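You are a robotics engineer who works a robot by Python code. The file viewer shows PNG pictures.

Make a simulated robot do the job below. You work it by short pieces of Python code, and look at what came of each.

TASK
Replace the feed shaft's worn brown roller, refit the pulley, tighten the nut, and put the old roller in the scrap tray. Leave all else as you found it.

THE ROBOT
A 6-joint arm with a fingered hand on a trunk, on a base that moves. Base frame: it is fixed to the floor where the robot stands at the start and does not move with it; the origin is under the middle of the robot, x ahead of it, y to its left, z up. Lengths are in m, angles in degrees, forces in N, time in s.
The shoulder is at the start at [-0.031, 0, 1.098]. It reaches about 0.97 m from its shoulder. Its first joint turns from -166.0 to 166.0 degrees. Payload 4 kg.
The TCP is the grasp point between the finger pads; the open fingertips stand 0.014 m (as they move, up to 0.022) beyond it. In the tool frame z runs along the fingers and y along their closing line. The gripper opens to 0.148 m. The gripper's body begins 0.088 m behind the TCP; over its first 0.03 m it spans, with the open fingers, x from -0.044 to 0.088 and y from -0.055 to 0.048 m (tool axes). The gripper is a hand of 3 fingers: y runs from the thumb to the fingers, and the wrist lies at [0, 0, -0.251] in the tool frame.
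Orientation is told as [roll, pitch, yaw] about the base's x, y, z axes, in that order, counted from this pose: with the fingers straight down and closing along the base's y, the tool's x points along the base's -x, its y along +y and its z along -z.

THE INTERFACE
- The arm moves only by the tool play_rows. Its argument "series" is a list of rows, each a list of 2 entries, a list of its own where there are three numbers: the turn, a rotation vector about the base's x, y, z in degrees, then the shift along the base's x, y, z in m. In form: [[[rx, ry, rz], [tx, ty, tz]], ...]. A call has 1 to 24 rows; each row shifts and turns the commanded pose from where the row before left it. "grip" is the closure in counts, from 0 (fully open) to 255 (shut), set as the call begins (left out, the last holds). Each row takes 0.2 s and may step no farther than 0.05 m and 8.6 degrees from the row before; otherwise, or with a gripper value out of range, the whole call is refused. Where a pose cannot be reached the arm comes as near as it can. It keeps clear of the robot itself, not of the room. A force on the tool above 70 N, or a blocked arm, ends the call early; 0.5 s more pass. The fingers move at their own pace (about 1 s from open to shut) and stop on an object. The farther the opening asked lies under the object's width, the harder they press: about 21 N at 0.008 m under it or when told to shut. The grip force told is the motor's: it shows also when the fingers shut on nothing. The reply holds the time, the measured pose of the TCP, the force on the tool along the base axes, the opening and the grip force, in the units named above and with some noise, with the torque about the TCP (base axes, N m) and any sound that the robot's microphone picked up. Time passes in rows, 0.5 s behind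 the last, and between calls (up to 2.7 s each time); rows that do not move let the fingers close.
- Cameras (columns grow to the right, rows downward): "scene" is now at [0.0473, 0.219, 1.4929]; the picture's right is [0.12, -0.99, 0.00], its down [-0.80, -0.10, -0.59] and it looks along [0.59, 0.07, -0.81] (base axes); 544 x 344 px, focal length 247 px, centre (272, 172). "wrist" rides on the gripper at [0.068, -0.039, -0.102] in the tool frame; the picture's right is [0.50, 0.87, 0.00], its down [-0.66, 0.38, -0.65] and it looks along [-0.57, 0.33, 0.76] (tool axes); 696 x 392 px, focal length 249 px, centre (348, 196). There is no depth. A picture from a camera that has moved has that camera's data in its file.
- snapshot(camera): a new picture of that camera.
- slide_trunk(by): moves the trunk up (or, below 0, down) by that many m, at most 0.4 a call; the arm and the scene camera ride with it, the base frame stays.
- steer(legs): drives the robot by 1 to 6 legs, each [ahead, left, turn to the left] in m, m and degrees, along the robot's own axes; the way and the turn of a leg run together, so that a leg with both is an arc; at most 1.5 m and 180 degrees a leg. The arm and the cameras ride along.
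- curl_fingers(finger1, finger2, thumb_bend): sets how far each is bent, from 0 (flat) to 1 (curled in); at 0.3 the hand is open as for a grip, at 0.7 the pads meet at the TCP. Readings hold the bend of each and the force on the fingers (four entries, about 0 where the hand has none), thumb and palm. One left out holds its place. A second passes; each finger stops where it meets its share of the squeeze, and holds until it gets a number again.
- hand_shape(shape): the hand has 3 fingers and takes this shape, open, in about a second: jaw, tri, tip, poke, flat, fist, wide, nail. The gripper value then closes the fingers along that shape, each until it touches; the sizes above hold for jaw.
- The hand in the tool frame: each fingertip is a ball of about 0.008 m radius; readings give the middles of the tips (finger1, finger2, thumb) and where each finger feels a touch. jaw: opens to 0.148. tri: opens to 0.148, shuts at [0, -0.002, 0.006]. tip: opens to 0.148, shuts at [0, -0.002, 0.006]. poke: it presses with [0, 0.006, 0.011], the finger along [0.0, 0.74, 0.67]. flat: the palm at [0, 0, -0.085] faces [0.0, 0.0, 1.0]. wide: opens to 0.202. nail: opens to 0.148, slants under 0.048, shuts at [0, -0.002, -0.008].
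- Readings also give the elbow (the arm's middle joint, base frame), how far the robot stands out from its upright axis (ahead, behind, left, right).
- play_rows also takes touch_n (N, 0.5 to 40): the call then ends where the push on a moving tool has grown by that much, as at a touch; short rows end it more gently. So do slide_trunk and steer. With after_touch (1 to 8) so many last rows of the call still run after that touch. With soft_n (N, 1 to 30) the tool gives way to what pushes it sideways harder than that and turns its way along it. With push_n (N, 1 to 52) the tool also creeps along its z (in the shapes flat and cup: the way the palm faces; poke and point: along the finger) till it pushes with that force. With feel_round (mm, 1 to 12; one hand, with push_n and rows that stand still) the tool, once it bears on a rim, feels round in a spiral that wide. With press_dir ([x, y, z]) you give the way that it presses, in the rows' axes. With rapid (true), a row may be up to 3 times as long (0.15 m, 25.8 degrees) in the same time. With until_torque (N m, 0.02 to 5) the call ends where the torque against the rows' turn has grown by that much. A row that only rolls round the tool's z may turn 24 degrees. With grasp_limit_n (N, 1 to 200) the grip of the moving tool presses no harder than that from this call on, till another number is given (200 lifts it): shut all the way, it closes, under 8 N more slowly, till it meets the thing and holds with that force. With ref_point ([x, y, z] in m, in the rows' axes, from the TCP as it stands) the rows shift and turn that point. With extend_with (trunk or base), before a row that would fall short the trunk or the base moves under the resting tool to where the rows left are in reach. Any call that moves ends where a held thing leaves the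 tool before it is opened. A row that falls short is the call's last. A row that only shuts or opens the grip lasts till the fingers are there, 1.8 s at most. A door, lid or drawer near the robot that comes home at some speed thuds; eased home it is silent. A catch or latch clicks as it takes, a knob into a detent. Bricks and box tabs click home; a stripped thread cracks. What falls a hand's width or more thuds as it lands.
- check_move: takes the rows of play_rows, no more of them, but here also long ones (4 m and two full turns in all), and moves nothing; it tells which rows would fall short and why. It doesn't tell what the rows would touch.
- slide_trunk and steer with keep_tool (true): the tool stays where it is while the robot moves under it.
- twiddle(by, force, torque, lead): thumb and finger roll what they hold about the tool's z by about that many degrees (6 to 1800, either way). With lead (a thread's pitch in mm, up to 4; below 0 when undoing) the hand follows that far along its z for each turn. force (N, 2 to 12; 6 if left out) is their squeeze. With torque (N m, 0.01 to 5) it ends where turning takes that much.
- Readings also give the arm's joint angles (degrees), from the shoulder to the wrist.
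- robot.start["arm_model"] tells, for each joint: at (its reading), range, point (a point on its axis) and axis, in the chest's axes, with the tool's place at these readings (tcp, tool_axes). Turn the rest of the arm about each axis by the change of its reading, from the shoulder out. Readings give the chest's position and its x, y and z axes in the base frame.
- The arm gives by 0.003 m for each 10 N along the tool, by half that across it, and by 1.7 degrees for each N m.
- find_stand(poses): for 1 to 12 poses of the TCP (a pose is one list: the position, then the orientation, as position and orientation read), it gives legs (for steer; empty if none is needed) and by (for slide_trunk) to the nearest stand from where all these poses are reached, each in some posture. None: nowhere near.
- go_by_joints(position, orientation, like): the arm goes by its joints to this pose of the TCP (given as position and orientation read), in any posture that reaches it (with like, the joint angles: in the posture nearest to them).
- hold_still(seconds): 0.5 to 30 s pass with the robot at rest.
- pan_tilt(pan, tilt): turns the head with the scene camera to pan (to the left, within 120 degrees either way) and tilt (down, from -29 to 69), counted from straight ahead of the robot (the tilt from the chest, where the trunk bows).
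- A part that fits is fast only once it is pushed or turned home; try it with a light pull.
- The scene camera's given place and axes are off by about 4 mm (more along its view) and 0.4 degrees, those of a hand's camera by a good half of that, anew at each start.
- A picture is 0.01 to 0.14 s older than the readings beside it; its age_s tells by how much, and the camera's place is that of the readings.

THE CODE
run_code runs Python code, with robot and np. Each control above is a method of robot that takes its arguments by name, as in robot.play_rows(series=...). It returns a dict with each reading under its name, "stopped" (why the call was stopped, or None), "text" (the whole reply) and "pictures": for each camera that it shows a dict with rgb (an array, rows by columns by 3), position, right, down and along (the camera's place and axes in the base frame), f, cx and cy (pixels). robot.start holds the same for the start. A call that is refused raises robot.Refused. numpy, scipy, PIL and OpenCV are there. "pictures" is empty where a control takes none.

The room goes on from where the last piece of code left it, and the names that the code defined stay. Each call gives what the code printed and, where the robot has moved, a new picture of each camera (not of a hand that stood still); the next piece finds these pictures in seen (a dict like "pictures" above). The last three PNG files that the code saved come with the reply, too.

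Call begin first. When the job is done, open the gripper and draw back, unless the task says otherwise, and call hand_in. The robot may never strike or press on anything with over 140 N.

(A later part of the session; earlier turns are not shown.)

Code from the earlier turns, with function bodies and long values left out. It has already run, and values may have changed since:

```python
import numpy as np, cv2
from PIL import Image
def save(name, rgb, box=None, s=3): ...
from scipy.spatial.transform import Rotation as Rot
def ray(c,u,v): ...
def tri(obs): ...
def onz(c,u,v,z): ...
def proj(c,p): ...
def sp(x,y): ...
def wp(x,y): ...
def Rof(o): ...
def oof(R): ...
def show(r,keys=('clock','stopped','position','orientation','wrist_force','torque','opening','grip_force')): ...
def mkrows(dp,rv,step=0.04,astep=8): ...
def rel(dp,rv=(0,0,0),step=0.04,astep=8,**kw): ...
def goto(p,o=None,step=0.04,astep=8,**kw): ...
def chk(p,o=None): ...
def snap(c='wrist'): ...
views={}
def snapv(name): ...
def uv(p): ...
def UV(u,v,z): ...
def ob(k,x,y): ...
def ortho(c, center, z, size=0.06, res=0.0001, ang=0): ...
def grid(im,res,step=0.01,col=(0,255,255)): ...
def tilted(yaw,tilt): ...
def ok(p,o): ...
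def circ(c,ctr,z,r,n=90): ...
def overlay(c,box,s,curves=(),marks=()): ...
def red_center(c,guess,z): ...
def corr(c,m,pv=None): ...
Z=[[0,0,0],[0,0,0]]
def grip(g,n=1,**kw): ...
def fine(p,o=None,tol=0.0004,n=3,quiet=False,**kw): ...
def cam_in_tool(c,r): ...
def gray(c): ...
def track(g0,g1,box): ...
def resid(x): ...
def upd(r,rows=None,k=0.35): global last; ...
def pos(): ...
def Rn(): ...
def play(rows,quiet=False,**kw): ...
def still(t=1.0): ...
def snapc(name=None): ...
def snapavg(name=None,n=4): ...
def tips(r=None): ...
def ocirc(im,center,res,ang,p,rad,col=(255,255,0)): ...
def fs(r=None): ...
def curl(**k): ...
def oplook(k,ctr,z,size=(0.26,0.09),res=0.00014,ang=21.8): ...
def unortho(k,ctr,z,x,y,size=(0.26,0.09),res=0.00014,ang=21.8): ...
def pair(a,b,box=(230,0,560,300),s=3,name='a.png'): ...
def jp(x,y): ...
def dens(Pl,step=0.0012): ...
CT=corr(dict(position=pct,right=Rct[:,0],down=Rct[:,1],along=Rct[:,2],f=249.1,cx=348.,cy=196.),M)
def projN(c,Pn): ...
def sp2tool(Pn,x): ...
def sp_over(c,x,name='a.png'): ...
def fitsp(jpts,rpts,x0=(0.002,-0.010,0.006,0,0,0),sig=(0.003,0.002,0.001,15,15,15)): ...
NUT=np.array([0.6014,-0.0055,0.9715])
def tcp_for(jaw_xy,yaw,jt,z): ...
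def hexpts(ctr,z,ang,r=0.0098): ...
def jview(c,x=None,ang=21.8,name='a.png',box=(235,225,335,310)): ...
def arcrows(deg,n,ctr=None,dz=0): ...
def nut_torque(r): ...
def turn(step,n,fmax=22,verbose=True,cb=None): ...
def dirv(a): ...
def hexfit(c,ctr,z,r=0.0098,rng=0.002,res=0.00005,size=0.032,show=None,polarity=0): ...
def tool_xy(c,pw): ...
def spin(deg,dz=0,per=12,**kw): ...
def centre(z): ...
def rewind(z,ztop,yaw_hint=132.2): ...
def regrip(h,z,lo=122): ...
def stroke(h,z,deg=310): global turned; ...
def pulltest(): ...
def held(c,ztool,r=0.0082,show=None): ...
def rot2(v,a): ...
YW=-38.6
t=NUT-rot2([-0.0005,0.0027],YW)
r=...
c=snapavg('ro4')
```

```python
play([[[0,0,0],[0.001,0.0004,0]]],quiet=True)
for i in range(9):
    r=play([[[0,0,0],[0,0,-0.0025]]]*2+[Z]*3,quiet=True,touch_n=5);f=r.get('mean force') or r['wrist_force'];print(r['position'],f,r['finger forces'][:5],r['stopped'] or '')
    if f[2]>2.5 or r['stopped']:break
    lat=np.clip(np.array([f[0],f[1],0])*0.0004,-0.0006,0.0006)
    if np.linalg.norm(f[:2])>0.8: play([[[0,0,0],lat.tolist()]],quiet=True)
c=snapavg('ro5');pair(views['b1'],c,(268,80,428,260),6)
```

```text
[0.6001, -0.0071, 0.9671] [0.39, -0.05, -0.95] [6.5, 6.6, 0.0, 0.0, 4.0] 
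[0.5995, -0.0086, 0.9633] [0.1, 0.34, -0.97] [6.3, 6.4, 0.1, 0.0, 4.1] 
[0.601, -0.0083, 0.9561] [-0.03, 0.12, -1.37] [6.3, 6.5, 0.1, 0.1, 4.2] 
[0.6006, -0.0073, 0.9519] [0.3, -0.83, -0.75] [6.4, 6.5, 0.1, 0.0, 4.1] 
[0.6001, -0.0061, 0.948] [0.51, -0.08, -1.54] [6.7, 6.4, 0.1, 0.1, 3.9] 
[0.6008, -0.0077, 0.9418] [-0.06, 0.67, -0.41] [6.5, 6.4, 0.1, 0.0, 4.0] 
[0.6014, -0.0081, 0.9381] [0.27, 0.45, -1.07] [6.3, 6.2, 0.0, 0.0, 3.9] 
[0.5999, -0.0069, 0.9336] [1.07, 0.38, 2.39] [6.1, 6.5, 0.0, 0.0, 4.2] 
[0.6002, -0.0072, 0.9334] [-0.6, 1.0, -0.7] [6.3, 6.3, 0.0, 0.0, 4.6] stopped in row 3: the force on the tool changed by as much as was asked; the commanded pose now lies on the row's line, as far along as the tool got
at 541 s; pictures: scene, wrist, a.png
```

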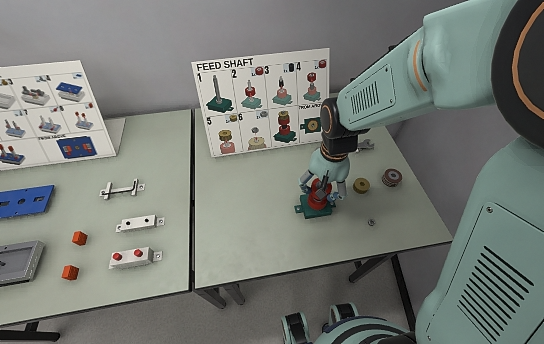

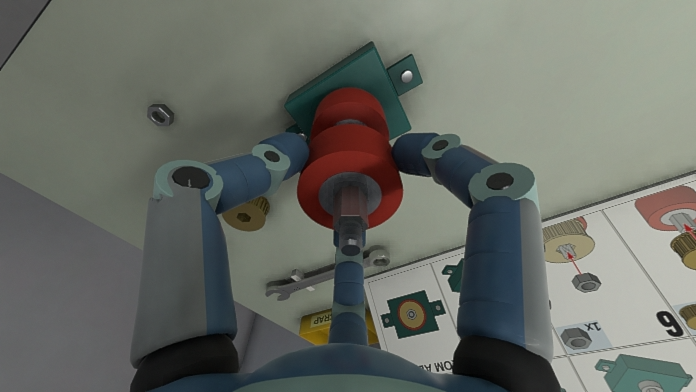

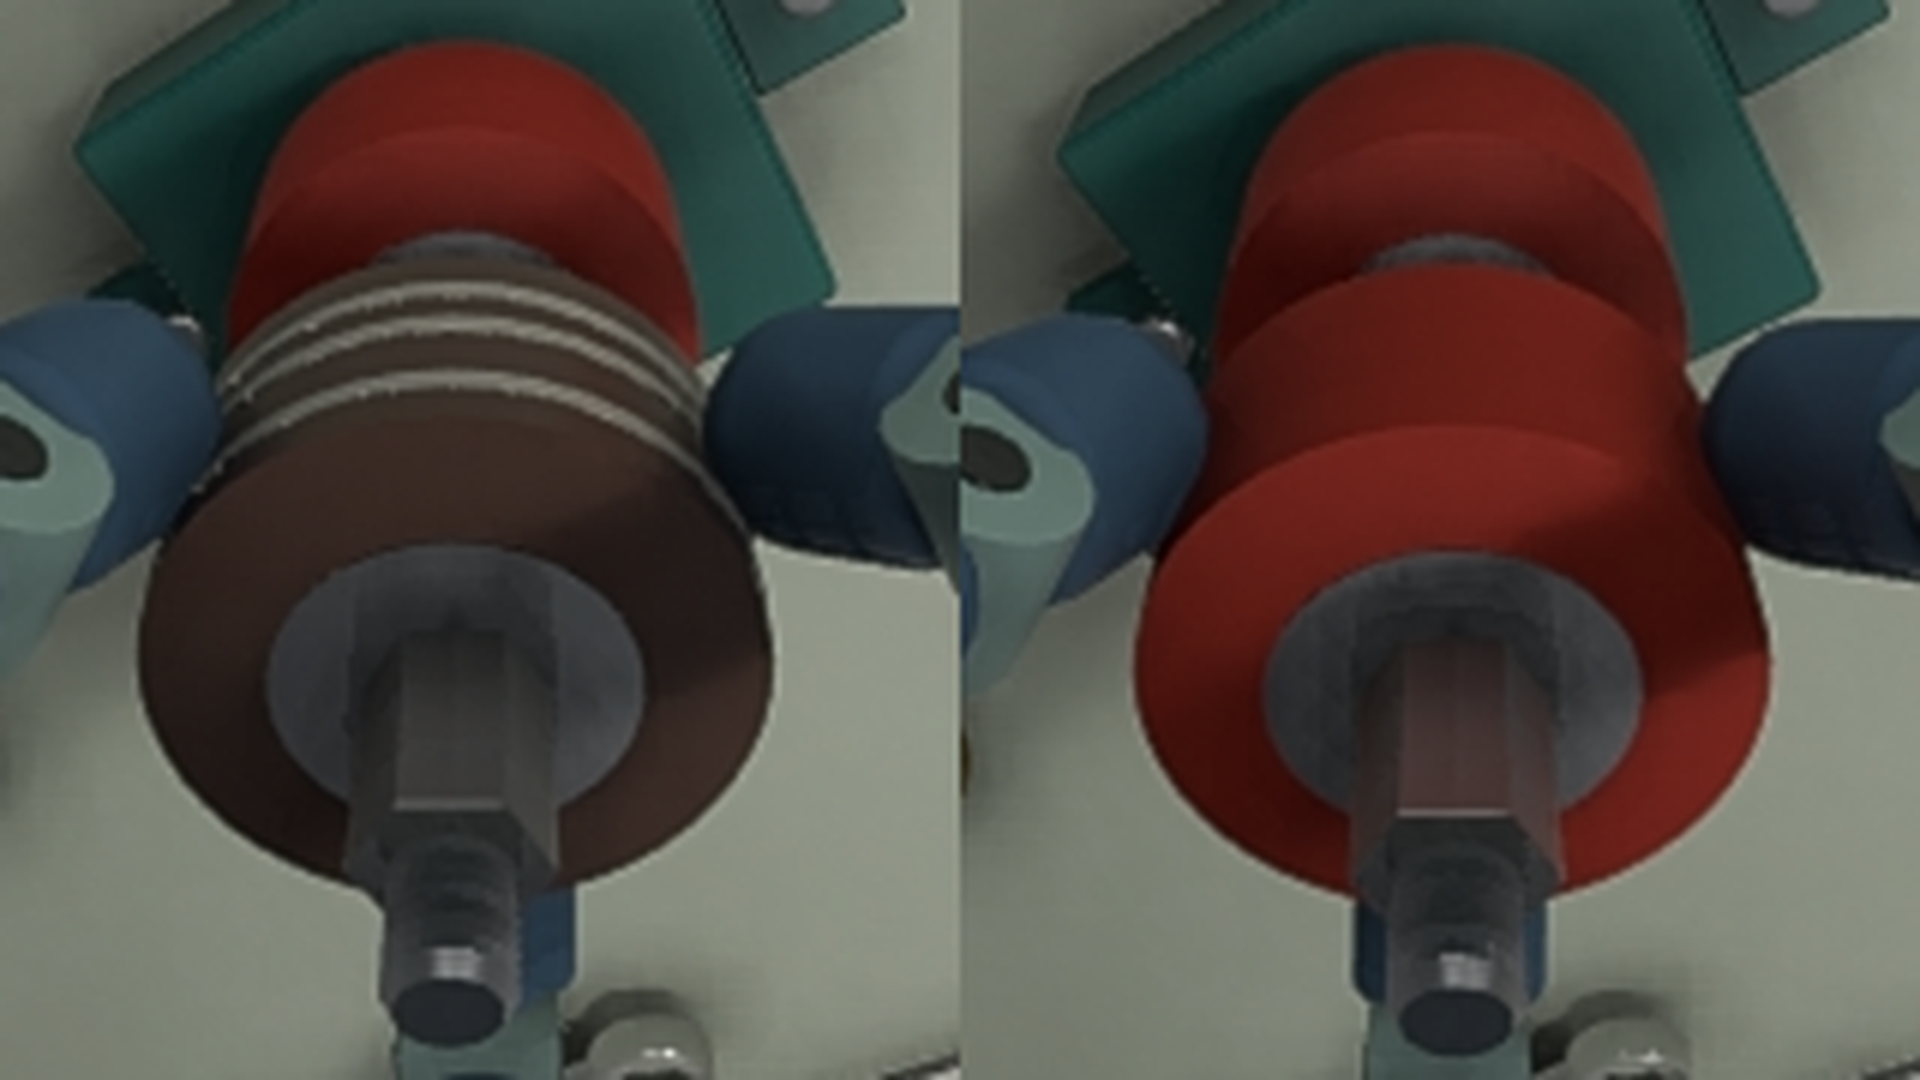

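```python
r=grip(120,4);fs()
rel([0,0,0.08],step=0.015)
goto([0.7012,-0.1397,1.01],[0,0,-36]);grip(140,2);goto([0.7012,-0.1397,0.868],[0,0,-36],step=0.02);still(0.5)
c=snapavg('p4');hP=hexfit(c,[0.7012,-0.1397],0.8425,r=0.0083,rng=0.003);q=pos()+tool_xy(c,np.r_[hP[0],0.8425]);print(hP,q)
q=(q[:2]+hP[0])/2;yw=hP[1]-60
goto([q[0],q[1],0.856],[0,0,yw],step=0.006)
r=goto([q[0],q[1],0.839],[0,0,yw],step=0.004,touch_n=3)
r=play([Z]*10,grip=255,grasp_limit_n=7);r=still(0.5);print(r['mean force']);fs()
rel([0,0,0.012],step=0.003);rel([0,0,0.16],step=0.025);fs()
goto([NUT[0],NUT[1],1.008],[0,0,-38.2],step=0.015,astep=3);still(0.6);fs()
c=snapavg('p5');hh=held(c,-0.0035,show='a.png');print(hh)
```

```text
tips [[0.0401, 0.0229, 0.0051], [-0.0414, 0.0236, 0.0052], [0.0004, -0.0471, 0.0047]] ff [0.1, 0.0, 0.0, 0.0, 0.0, 0.0] touch None open 0.0785 gf 0.1
clock: 544.5 | stopped: None | position: [0.6014, -0.007, 1.014] | orientation: [0.0, 0.0, -38.4] | wrist_force: [-0.1, 0.0, 1.0] | torque: [0.0, 0.03, -0.02] | opening: 0.0785 | grip_force: 0.2
clock: 545.9 | stopped: None | position: [0.7006, -0.1395, 1.0084] | orientation: [0.3, 0.3, -35.9] | wrist_force: [0.2, -1.3, -0.7] | torque: [0.0, 0.01, 0.0] | opening: 0.0785 | grip_force: 0.0
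clock: 548.9 | stopped: None | position: [0.7025, -0.1401, 0.8687] | orientation: [-0.2, -0.1, -35.7] | wrist_force: [-0.8, 0.2, 0.5] | torque: [-0.02, -0.02, 0.0] | opening: 0.066 | grip_force: 0.0
(array([ 0.69971869, -0.13952917]), np.float64(23.401785099099158), np.float64(0.008317129128791716)) [ 0.70026494 -0.13930919  0.8425    ]
clock: 550.4 | stopped: None | position: [0.6991, -0.1401, 0.8562] | orientation: [-0.1, -0.2, -36.9] | wrist_force: [-0.3, 0.2, 0.4] | torque: [0.02, 0.0, 0.04] | opening: 0.066 | grip_force: 0.1
clock: 551.9 | stopped: None | position: [0.7, -0.1394, 0.8396] | orientation: [-0.1, -0.2, -36.9] | wrist_force: [-0.4, 0.1, 0.6] | torque: [0.02, -0.01, 0.01] | opening: 0.066 | grip_force: 0.1
clock: 555.0 | stopped: None | position: [0.7002, -0.1394, 0.8393] | orientation: [-0.1, -0.2, -36.9] | wrist_force: [-0.2, -0.7, 0.6] | torque: [-0.01, -0.01, 0.0] | opening: 0.0421 | grip_force: 7.0
[-0.11, -0.03, 0.32]
tips [[0.0255, 0.014, 0.006], [-0.0238, 0.0141, 0.005], [0.0002, -0.0294, 0.006]] ff [5.7, 6.2, 0.0, 0.0, 6.1, 0.0] touch [[0.0209, 0.0113, 0.0058], [-0.0192, 0.0123, 0.0056], [0.0006, -0.023, 0.0066]] open 0.0421 gf 7.0
clock: 556.7 | stopped: None | position: [0.6993, -0.1396, 0.8516] | orientation: [-0.1, -0.2, -36.9] | wrist_force: [-0.5, -0.4, -1.0] | torque: [0.01, 0.01, 0.02] | opening: 0.0421 | grip_force: 7.2
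clock: 558.6 | stopped: None | position: [0.7018, -0.1401, 1.0121] | orientation: [-0.1, -0.2, -36.9] | wrist_force: [0.3, 0.8, -1.2] | torque: [0.04, 0.01, -0.02] | opening: 0.0433 | grip_force: 7.1
tips [[0.0247, 0.0141, 0.005], [-0.0254, 0.0139, 0.0068], [0.0002, -0.0294, 0.006]] ff [6.3, 5.9, 0.0, 0.1, 6.9, 0.1] touch [[0.0198, 0.0113, 0.0058], [-0.0196, 0.0111, 0.0056], [0.0001, -0.0229, 0.0059]] open 0.0433 gf 7.1
clock: 561.3 | stopped: None | position: [0.6002, -0.0043, 1.0077] | orientation: [0.0, 0.0, -37.9] | wrist_force: [-0.2, 0.6, -1.0] | torque: [0.0, -0.01, -0.03] | opening: 0.0431 | grip_force: 6.8
tips [[0.0247, 0.0141, 0.005], [-0.0254, 0.0139, 0.0068], [0.0002, -0.0294, 0.006]] ff [6.0, 5.6, 0.1, 0.0, 6.4, 0.0] touch [[0.0204, 0.01, 0.0059], [-0.0193, 0.0109, 0.0049], [-0.0002, -0.0229, 0.006]] open 0.0431 gf 7.5
(array([-6.26453637e-05,  8.03892153e-05]), np.float64(1.0685397035220425), np.float64(0.008344701082595522))
at 562 s; pictures: scene, wrist, a.png
```

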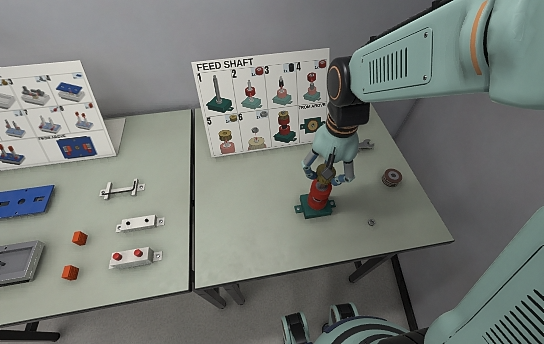

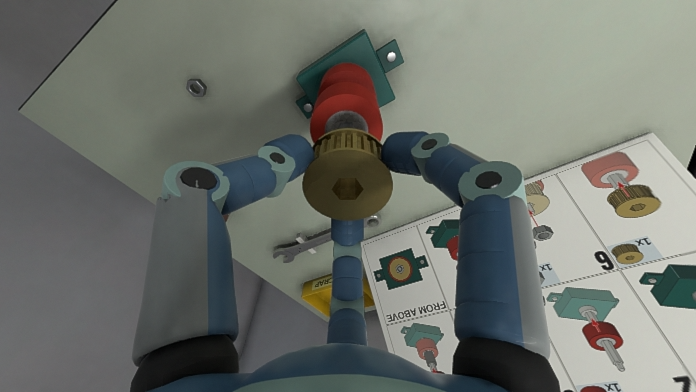

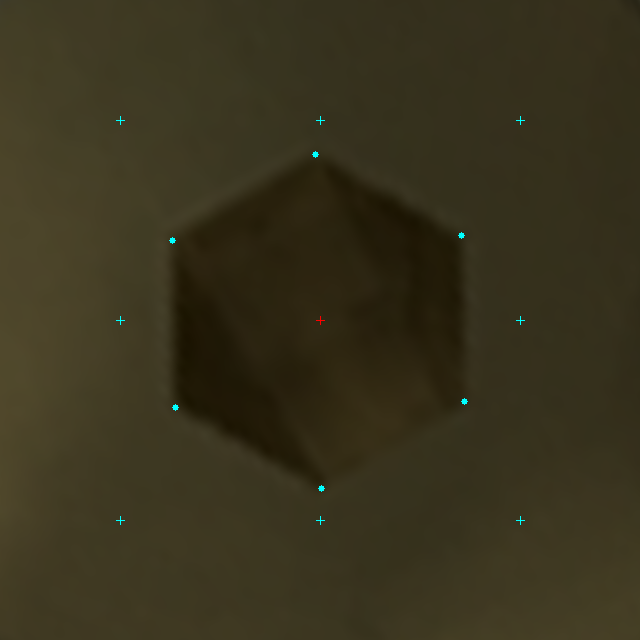

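```python
YW=-38.7
goto([NUT[0]+0.0004,NUT[1],0.998],[0,0,YW],step=0.003);still(0.5)
r=goto([NUT[0]+0.0004,NUT[1],0.982],[0,0,YW],step=0.002,touch_n=3)
def descend(zmin,step=0.002,fmax=3.0,n=20):
    for i in range(n):
        r=play([[[0,0,0],[0,0,-step]]]+[Z]*3,quiet=True);f=r.get('mean force') or r['wrist_force'];print(r['position'],f,r['finger forces'][:5],r['stopped'] or '')
        if f[2]>fmax or r['stopped'] or pos()[2]<zmin:break
        lat=np.clip(np.array([f[0],f[1],0])*0.0004,-0.0005,0.0005)
        if np.linalg.norm(f[:2])>0.9: play([[[0,0,0],lat.tolist()]],quiet=True)
if not r['stopped']: descend(0.956,0.0015,2.5)
c=snapavg('p6');pair(views['p1'],c,(268,100,428,250),6)
```

```text
clock: 563.0 | stopped: None | position: [0.602, -0.005, 0.9983] | orientation: [-0.1, 0.3, -38.5] | wrist_force: [0.4, -0.6, -0.3] | torque: [0.01, 0.02, 0.0] | opening: 0.0428 | grip_force: 7.1
clock: 565.7 | stopped: None | position: [0.601, -0.0058, 0.9823] | orientation: [0.1, 0.3, -38.9] | wrist_force: [0.0, 0.1, -0.2] | torque: [0.03, 0.05, 0.02] | opening: 0.0428 | grip_force: 7.2
[0.6004, -0.0059, 0.9807] [0.09, 0.35, -0.8] [6.2, 5.9, 0.1, 0.1, 5.7] 
[0.6008, -0.0068, 0.9795] [-0.04, 0.27, -0.85] [6.3, 5.8, 0.0, 0.0, 5.6] 
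[0.6014, -0.005, 0.9776] [0.42, 0.03, -0.25] [6.3, 5.9, 0.0, 0.0, 5.7] 
[0.6018, -0.0047, 0.9764] [0.61, -0.25, -0.27] [5.9, 5.7, 0.0, 0.0, 6.1] 
[0.6017, -0.0068, 0.9751] [0.31, -0.64, -1.12] [6.7, 6.3, 0.1, 0.0, 6.4] 
[0.6024, -0.0063, 0.9732] [-0.02, -0.29, -0.83] [6.8, 6.2, 0.1, 0.1, 6.4] 
[0.6012, -0.0065, 0.972] [0.17, 0.54, -0.78] [6.8, 6.2, 0.0, 0.0, 6.4] 
[0.6013, -0.0062, 0.9697] [0.5, 0.39, -0.94] [6.8, 6.3, 0.1, 0.0, 6.4] 
[0.6013, -0.0062, 0.9694] [0.39, -0.12, -0.99] [6.8, 6.2, 0.0, 0.0, 6.4] 
[0.6036, -0.0067, 0.9673] [-0.28, -0.22, -0.53] [6.9, 6.3, 0.0, 0.0, 6.4] 
[0.6025, -0.006, 0.9659] [0.86, -1.29, 0.01] [5.9, 6.4, 0.0, 0.1, 6.8] 
[0.6031, -0.0076, 0.9643] [0.13, -0.43, -0.9] [6.3, 6.3, 0.1, 0.1, 6.0] 
[0.6013, -0.0063, 0.9619] [0.15, -0.11, -0.8] [6.5, 6.2, 0.1, 0.0, 5.9] 
[0.6032, -0.0075, 0.9619] [0.36, -0.41, -0.56] [6.6, 6.4, 0.0, 0.0, 5.8] 
[0.6032, -0.0061, 0.9607] [-0.15, -0.02, -0.16] [6.5, 6.7, 0.1, 0.1, 5.7] 
[0.6022, -0.0066, 0.9608] [-0.62, 0.09, 3.87] [7.1, 7.3, 0.0, 0.0, 6.2]
at 580 s; pictures: scene, wrist, a.png
```

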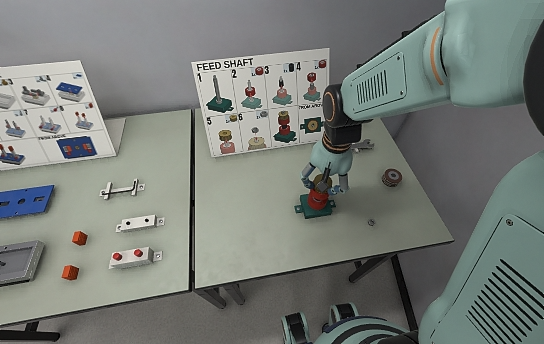

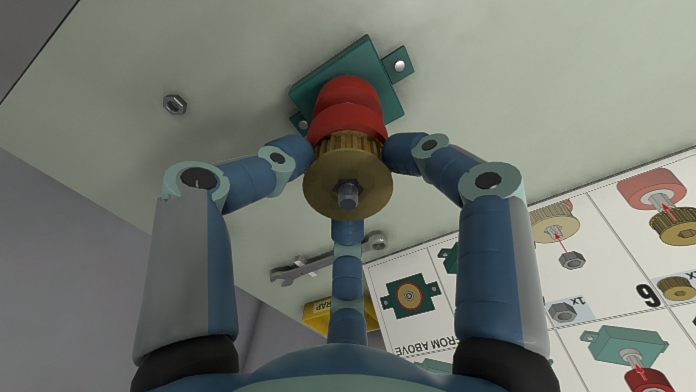

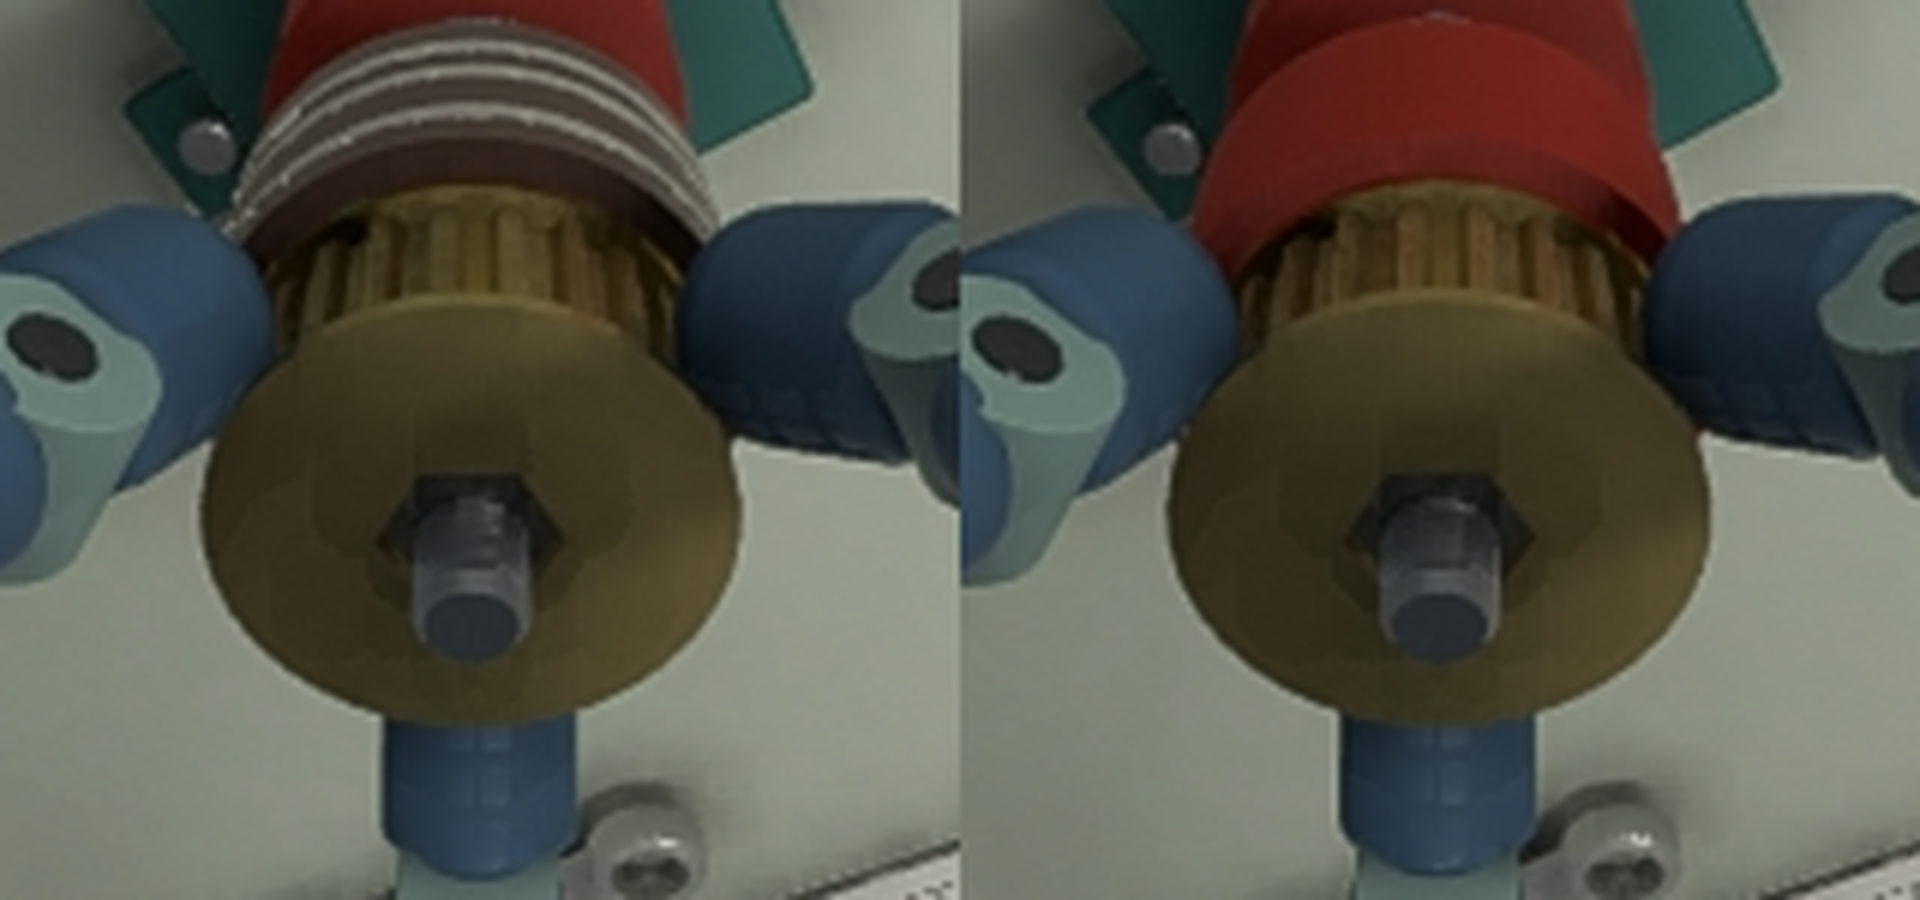

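```python
play([[[0,0,0],[0,0,0.001]]],quiet=True)
r=grip(140,4);fs()
rel([0,0,0.06],step=0.012)
upd(robot.hand_shape(shape='nail'),[]);grip(150,2);grip(185,3);grip(205,4);fs()
goto([0.5838,-0.1706,1.01],[0,0,-37.8]);goto([0.5838,-0.1706,0.842],[0,0,-37.8],step=0.02);still(0.5)
c=snapavg('np2');hN=hexfit(c,[0.5838,-0.1706],0.8287,rng=0.002,show='a.png');q=pos()+tool_xy(c,np.r_[hN[0],0.8287]);print(hN,q)
q=(q[:2]+hN[0])/2;yw=hN[1]-60
goto([q[0],q[1],0.833],[0,0,yw],step=0.004)
r=goto([q[0],q[1],0.818],[0,0,yw],step=0.0015,touch_n=2.0)
r=play([Z]*5,push_n=3);fs()
c=snapavg('np3');save('b.png',c['rgb'],(268,130,428,250),7)
```

```text
tips [[0.036, 0.0211, 0.006], [-0.0354, 0.0205, 0.0066], [0.0009, -0.0414, 0.0055]] ff [0.0, 0.0, 0.1, 0.0, 0.1, 0.0] touch None open 0.0677 gf 0.0
clock: 584.2 | stopped: None | position: [0.6023, -0.0064, 1.0186] | orientation: [0.2, 0.3, -38.9] | wrist_force: [-0.5, -0.1, 0.3] | torque: [-0.01, 0.0, -0.02] | opening: 0.0678 | grip_force: 0.0
tips [[0.0194, 0.0112, -0.0086], [-0.0198, 0.011, -0.0084], [-0.0001, -0.023, -0.0082]] ff [0.0, 0.0, 0.0, 0.0, 0.0, 0.0] touch None open 0.0288 gf 0.1
clock: 592.5 | stopped: None | position: [0.5837, -0.1702, 1.0111] | orientation: [0.1, -0.2, -38.0] | wrist_force: [0.0, -0.5, -0.3] | torque: [-0.01, -0.06, 0.0] | opening: 0.0288 | grip_force: 0.1
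clock: 594.7 | stopped: None | position: [0.5834, -0.1695, 0.8415] | orientation: [-0.3, -0.1, -37.9] | wrist_force: [-0.9, 0.2, -0.6] | torque: [0.01, 0.0, -0.04] | opening: 0.0288 | grip_force: 0.0
(array([ 0.58322044, -0.17089472]), np.float64(21.68807579508084), np.float64(0.009667763265431067)) [ 0.5837866  -0.17139651  0.8287    ]
clock: 596.3 | stopped: None | position: [0.5842, -0.1709, 0.8333] | orientation: [-0.2, -0.2, -37.9] | wrist_force: [-0.8, 0.4, 0.8] | torque: [0.01, 0.02, 0.0] | opening: 0.0288 | grip_force: 0.1
clock: 599.1 | stopped: stopped in row 11: the force on the tool changed by as much as was asked; the commanded pose now lies on the row's line, as far along as the tool got | position: [0.5836, -0.1723, 0.8197] | orientation: [-0.3, -0.2, -37.9] | wrist_force: [-0.2, 0.4, 0.5] | torque: [-0.02, 0.03, -0.01] | opening: 0.0288 | grip_force: 0.1
clock: 600.5 | stopped: None | position: [0.5837, -0.1724, 0.8196] | orientation: [-0.2, -0.2, -37.9] | wrist_force: [-0.2, -0.9, 3.9] | torque: [0.01, 0.01, 0.0] | opening: 0.0288 | grip_force: 0.1
tips [[0.0194, 0.0112, -0.0086], [-0.0188, 0.0103, -0.0082], [-0.0001, -0.023, -0.0082]] ff [1.0, 1.5, 0.1, 0.0, 1.8, 0.0] touch [[0.0165, 0.0103, -0.0001], [-0.0147, 0.011, 0.0001], [0.0007, -0.0209, -0.0001]] open 0.0288 gf 0.1
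at 600 s; pictures: scene, wrist, a.png, b.png
```

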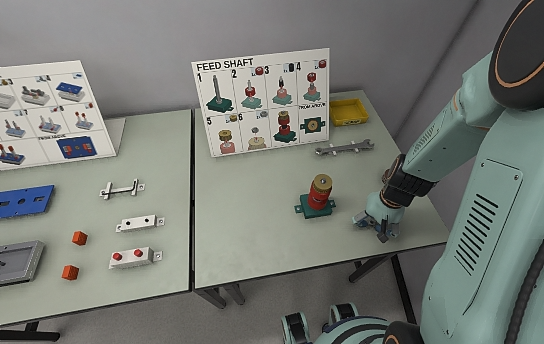

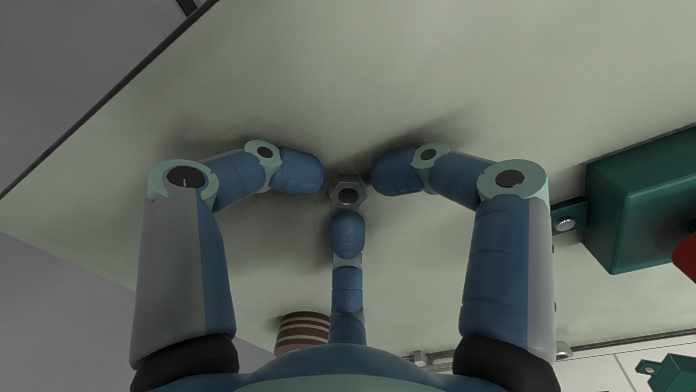

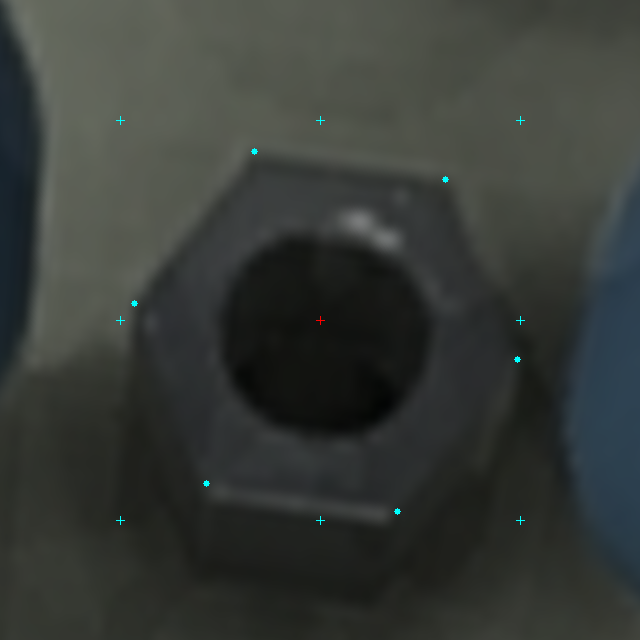

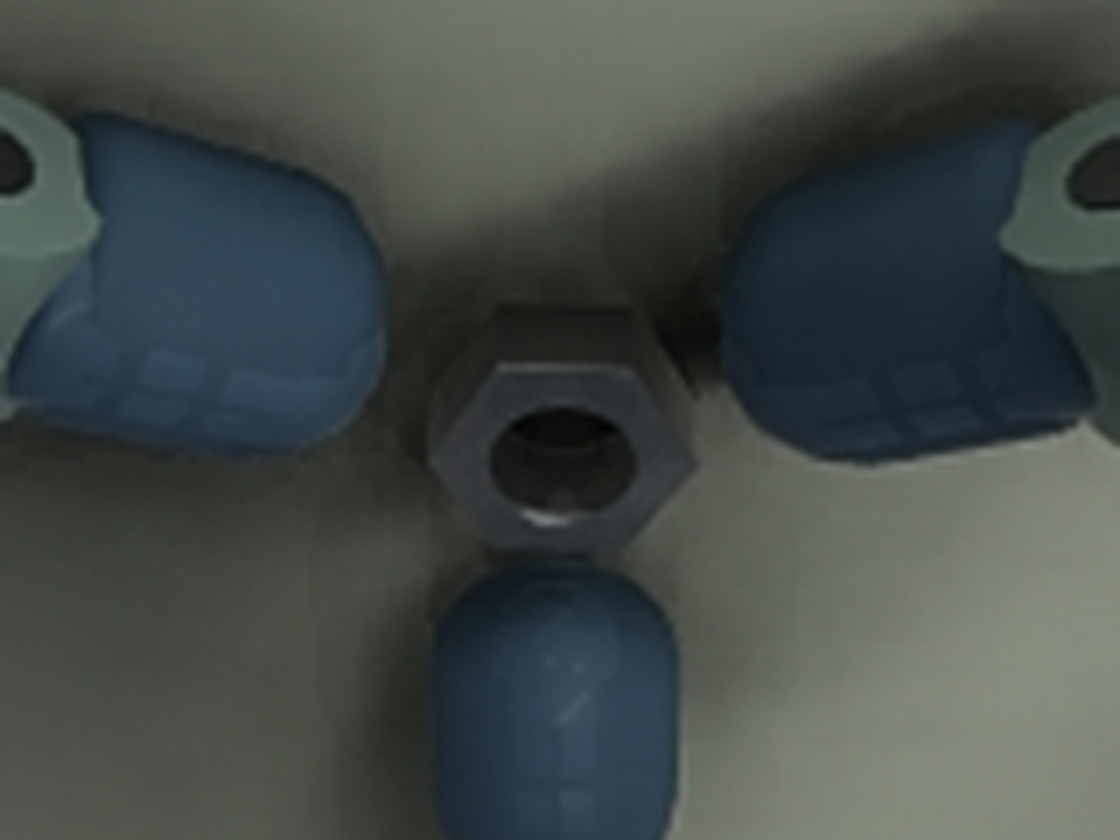

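```python
r=play([Z]*7,grip=255,grasp_limit_n=4,push_n=3);fs()
c1=snapavg('np4')
r=rel([0,0,0.012],step=0.003);r=still(0.8);fs()
c=snapavg('np5');pair(c1,c,(288,140,408,240),8)
```

```text
clock: 602.0 | stopped: None | position: [0.5836, -0.1712, 0.819] | orientation: [-0.2, -0.2, -37.9] | wrist_force: [-0.3, -0.5, 1.8] | torque: [-0.05, -0.03, 0.03] | opening: 0.0149 | grip_force: 3.7
tips [[0.0136, 0.0074, -0.009], [-0.012, 0.0076, -0.0088], [-0.0005, -0.0148, -0.0091]] ff [3.2, 4.1, 0.0, 0.0, 2.9, 0.0] touch [[0.0077, 0.004, -0.0086], [-0.0087, 0.0053, -0.0072], [0.0004, -0.0102, -0.0074]] open 0.0149 gf 3.7
clock: 603.1 | stopped: None | position: [0.5834, -0.1719, 0.8313] | orientation: [-0.2, -0.2, -37.9] | wrist_force: [0.5, -1.1, 0.3] | torque: [0.01, -0.01, -0.03] | opening: 0.0146 | grip_force: 4.1
tips [[0.0136, 0.0074, -0.009], [-0.0121, 0.0067, -0.0077], [-0.0005, -0.0148, -0.0091]] ff [3.0, 3.0, 0.0, 0.0, 2.4, 0.0] touch [[0.0081, 0.0037, -0.0086], [-0.0067, 0.0033, -0.0079], [-0.0005, -0.0096, -0.0092]] open 0.0146 gf 3.9
at 604 s; pictures: scene, wrist, a.png
```

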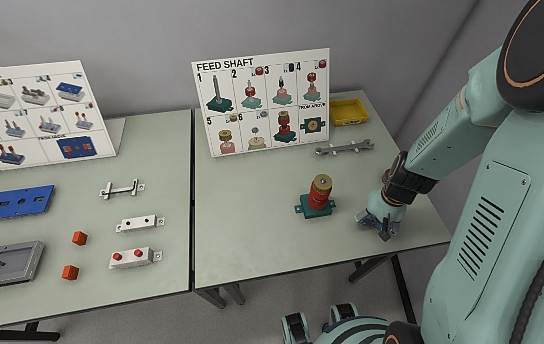

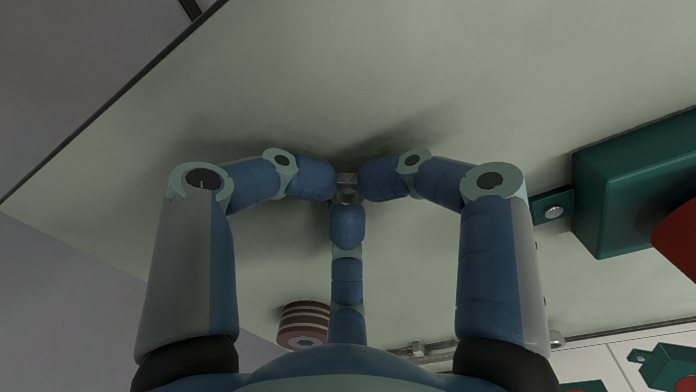

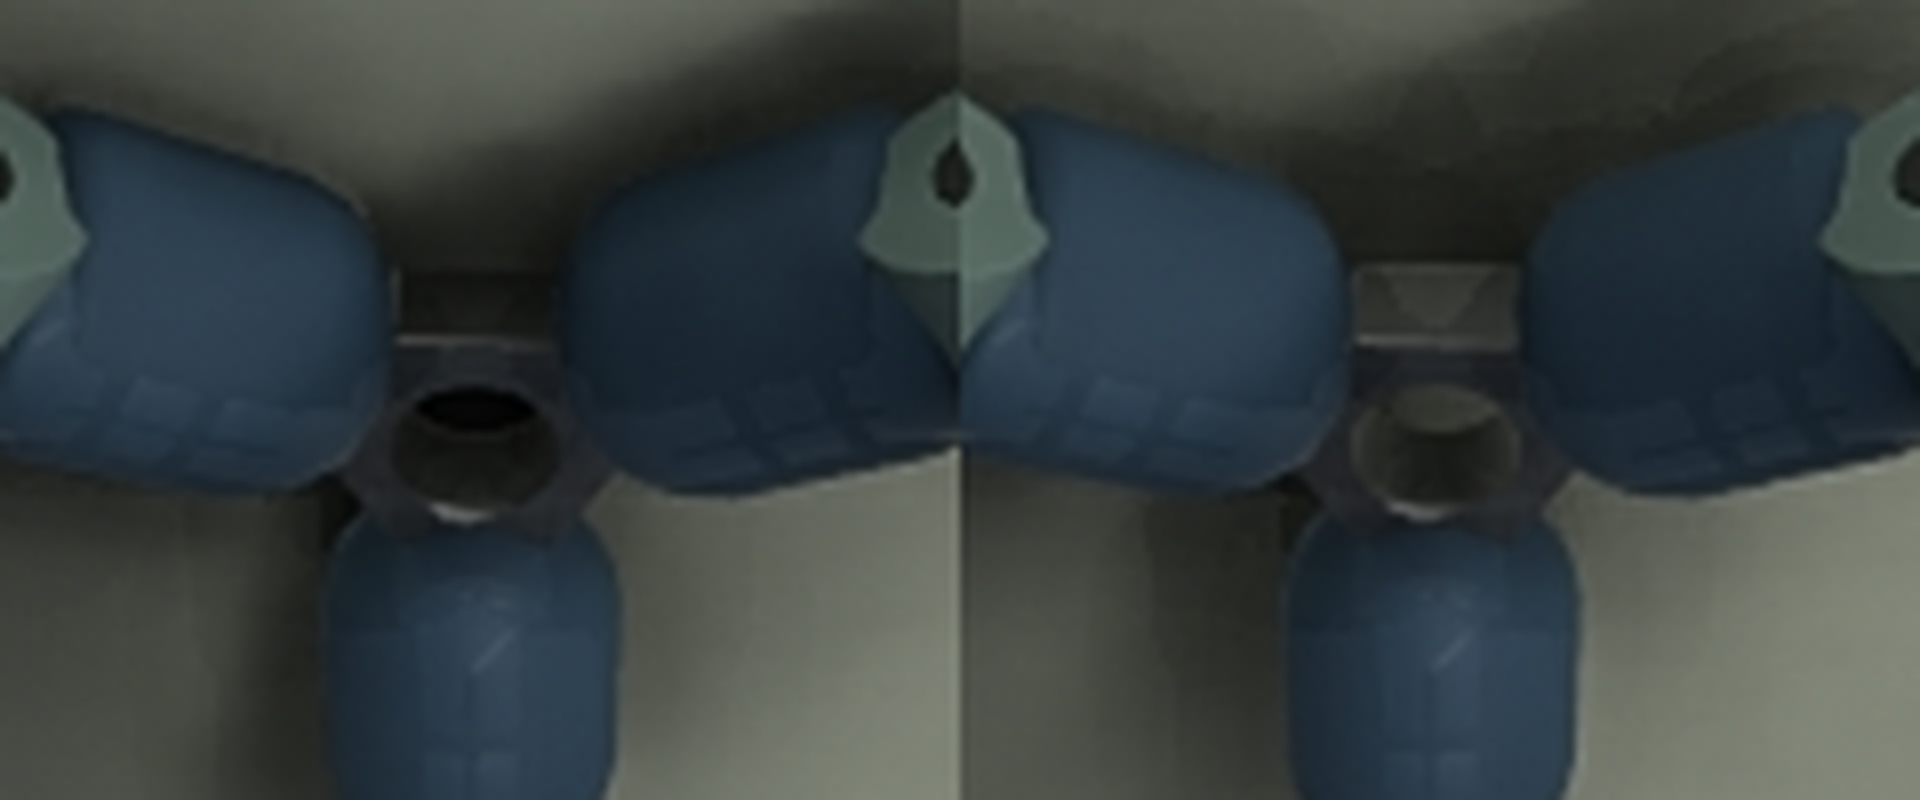

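```python
r=still(4);fs()
c=snapavg('np6');pair(views['np5'],c,(318,160,378,220),14)
print(track(gray(views['np5']),gray(c),(336,178,358,208)))
```

```text
tips [[0.0127, 0.0068, -0.0077], [-0.0121, 0.0067, -0.0077], [0.0003, -0.0149, -0.0079]] ff [3.2, 3.0, 0.0, 0.1, 2.9, 0.1] touch [[0.0084, 0.0041, -0.0081], [-0.0058, 0.0037, -0.0083], [0.0001, -0.0086, -0.0082]] open 0.0141 gf 4.0
[-0.37237549 -0.28398132]
at 608 s; pictures: scene, wrist, a.png
```

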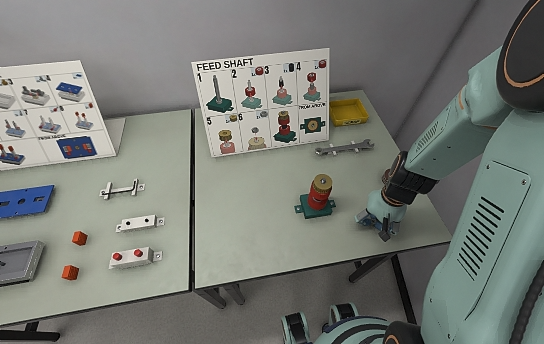

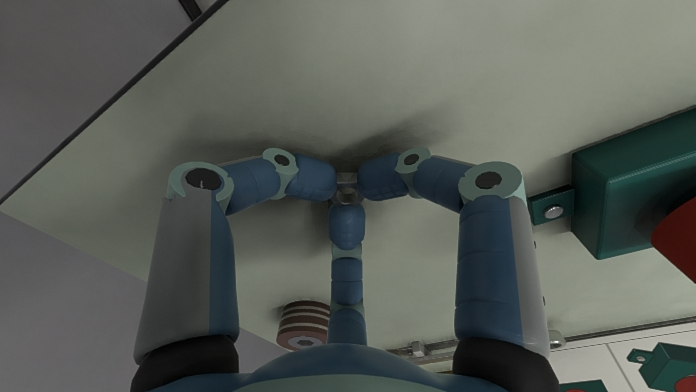

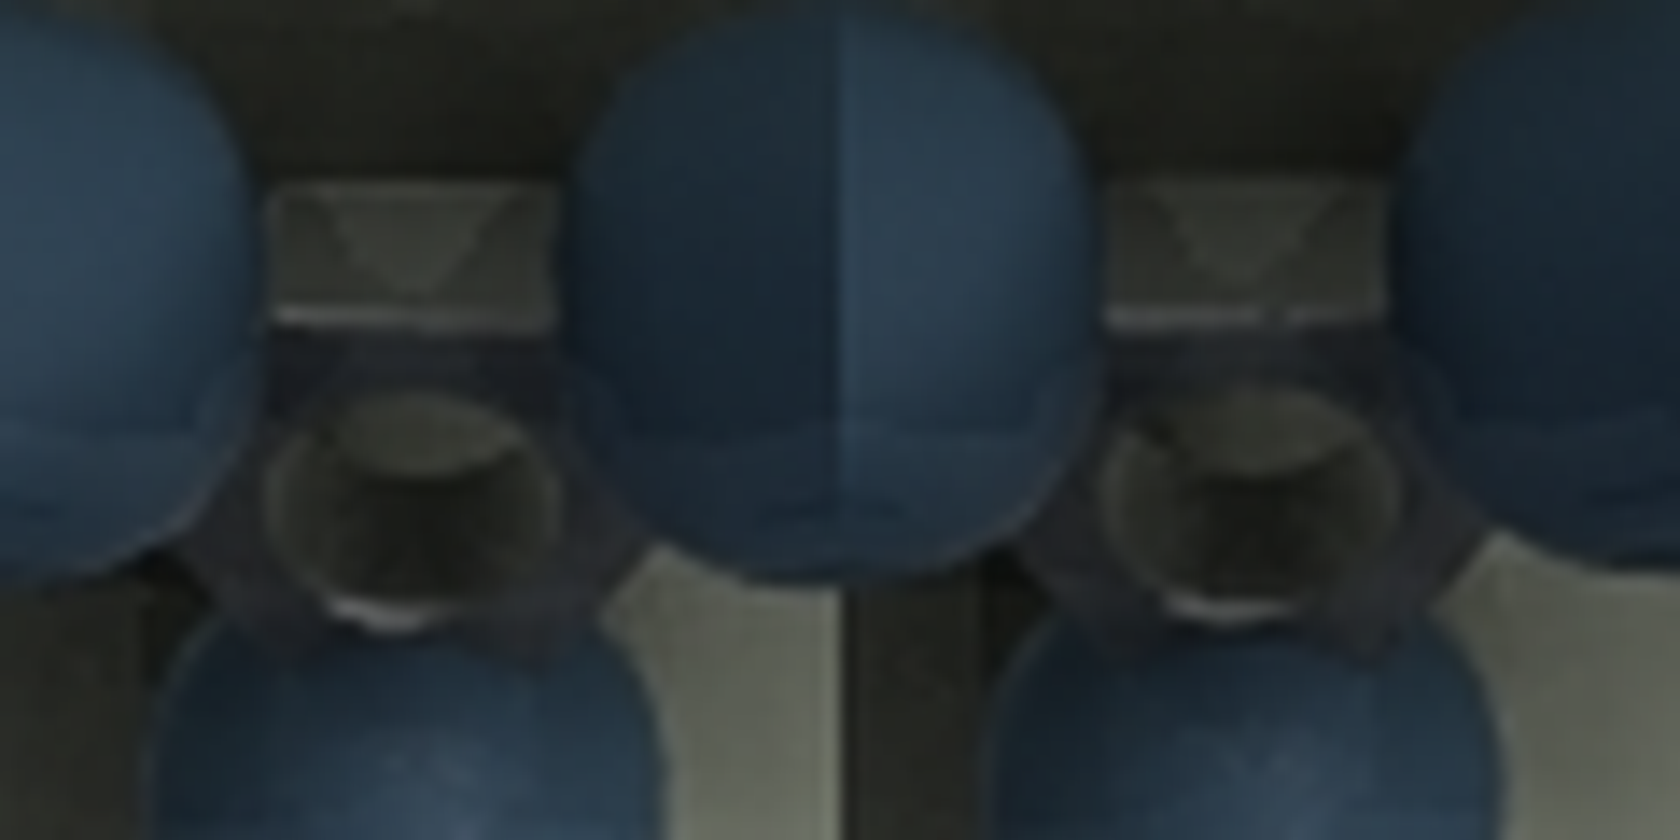

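```python
rel([0,0,0.17],step=0.02)
goto([NUT[0],NUT[1],1.0],[0,0,-5],step=0.02,astep=4)
goto([NUT[0],NUT[1],0.986],[0,0,-5],step=0.004);still(0.5);fs()
c1=snapavg('nv1');p1=(pos(),Rn())
spin(90,per=10);still(0.5);fs()
c2=snapavg('nv2');p2=(pos(),Rn())
ax=[proj(CT,[0,0,z]) for z in(0.011,-0.0078)]
Image.fromarray(np.hstack([overlay(c,(318,135,378,215),14,[],ax) for c in(c1,c2)])).save('a.png');print(ax,p1[0],p2[0])
```

```text
clock: 610.2 | stopped: None | position: [0.5858, -0.1706, 1.0012] | orientation: [-0.2, -0.3, -38.0] | wrist_force: [0.6, 0.6, 0.3] | torque: [-0.03, -0.02, 0.01] | opening: 0.0144 | grip_force: 3.8
clock: 612.4 | stopped: None | position: [0.6004, -0.0052, 1.0005] | orientation: [0.2, 0.4, -5.4] | wrist_force: [-0.6, -0.2, -0.2] | torque: [0.01, -0.02, 0.02] | opening: 0.0141 | grip_force: 3.6
clock: 613.5 | stopped: None | position: [0.5997, -0.006, 0.9849] | orientation: [0.2, -0.2, -5.1] | wrist_force: [0.0, 0.3, -0.2] | torque: [0.0, -0.02, 0.01] | opening: 0.0141 | grip_force: 3.8
tips [[0.0125, 0.0074, -0.0081], [-0.0132, 0.0058, -0.0084], [0.0003, -0.0149, -0.0079]] ff [3.1, 3.6, 0.0, 0.0, 2.9, 0.0] touch [[0.008, 0.0035, -0.009], [-0.0071, 0.0029, -0.0079], [-0.0003, -0.0081, -0.0082]] open 0.0141 gf 4.0
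tips [[0.0125, 0.0074, -0.0081], [-0.0132, 0.0058, -0.0084], [0.0003, -0.0149, -0.0079]] ff [3.3, 3.1, 0.0, 0.0, 3.5, 0.1] touch [[0.0085, 0.0024, -0.0085], [-0.0069, 0.0031, -0.0088], [-0.0001, -0.0095, -0.0072]] open 0.0141 gf 4.3
[array([347.43253822, 173.0654134 ]), array([347.34677589, 194.78080649])] [ 0.6006945 -0.0057075  0.9855535] [ 0.60031252 -0.00586837  0.98519407]
at 617 s; pictures: scene, wrist, a.png
```

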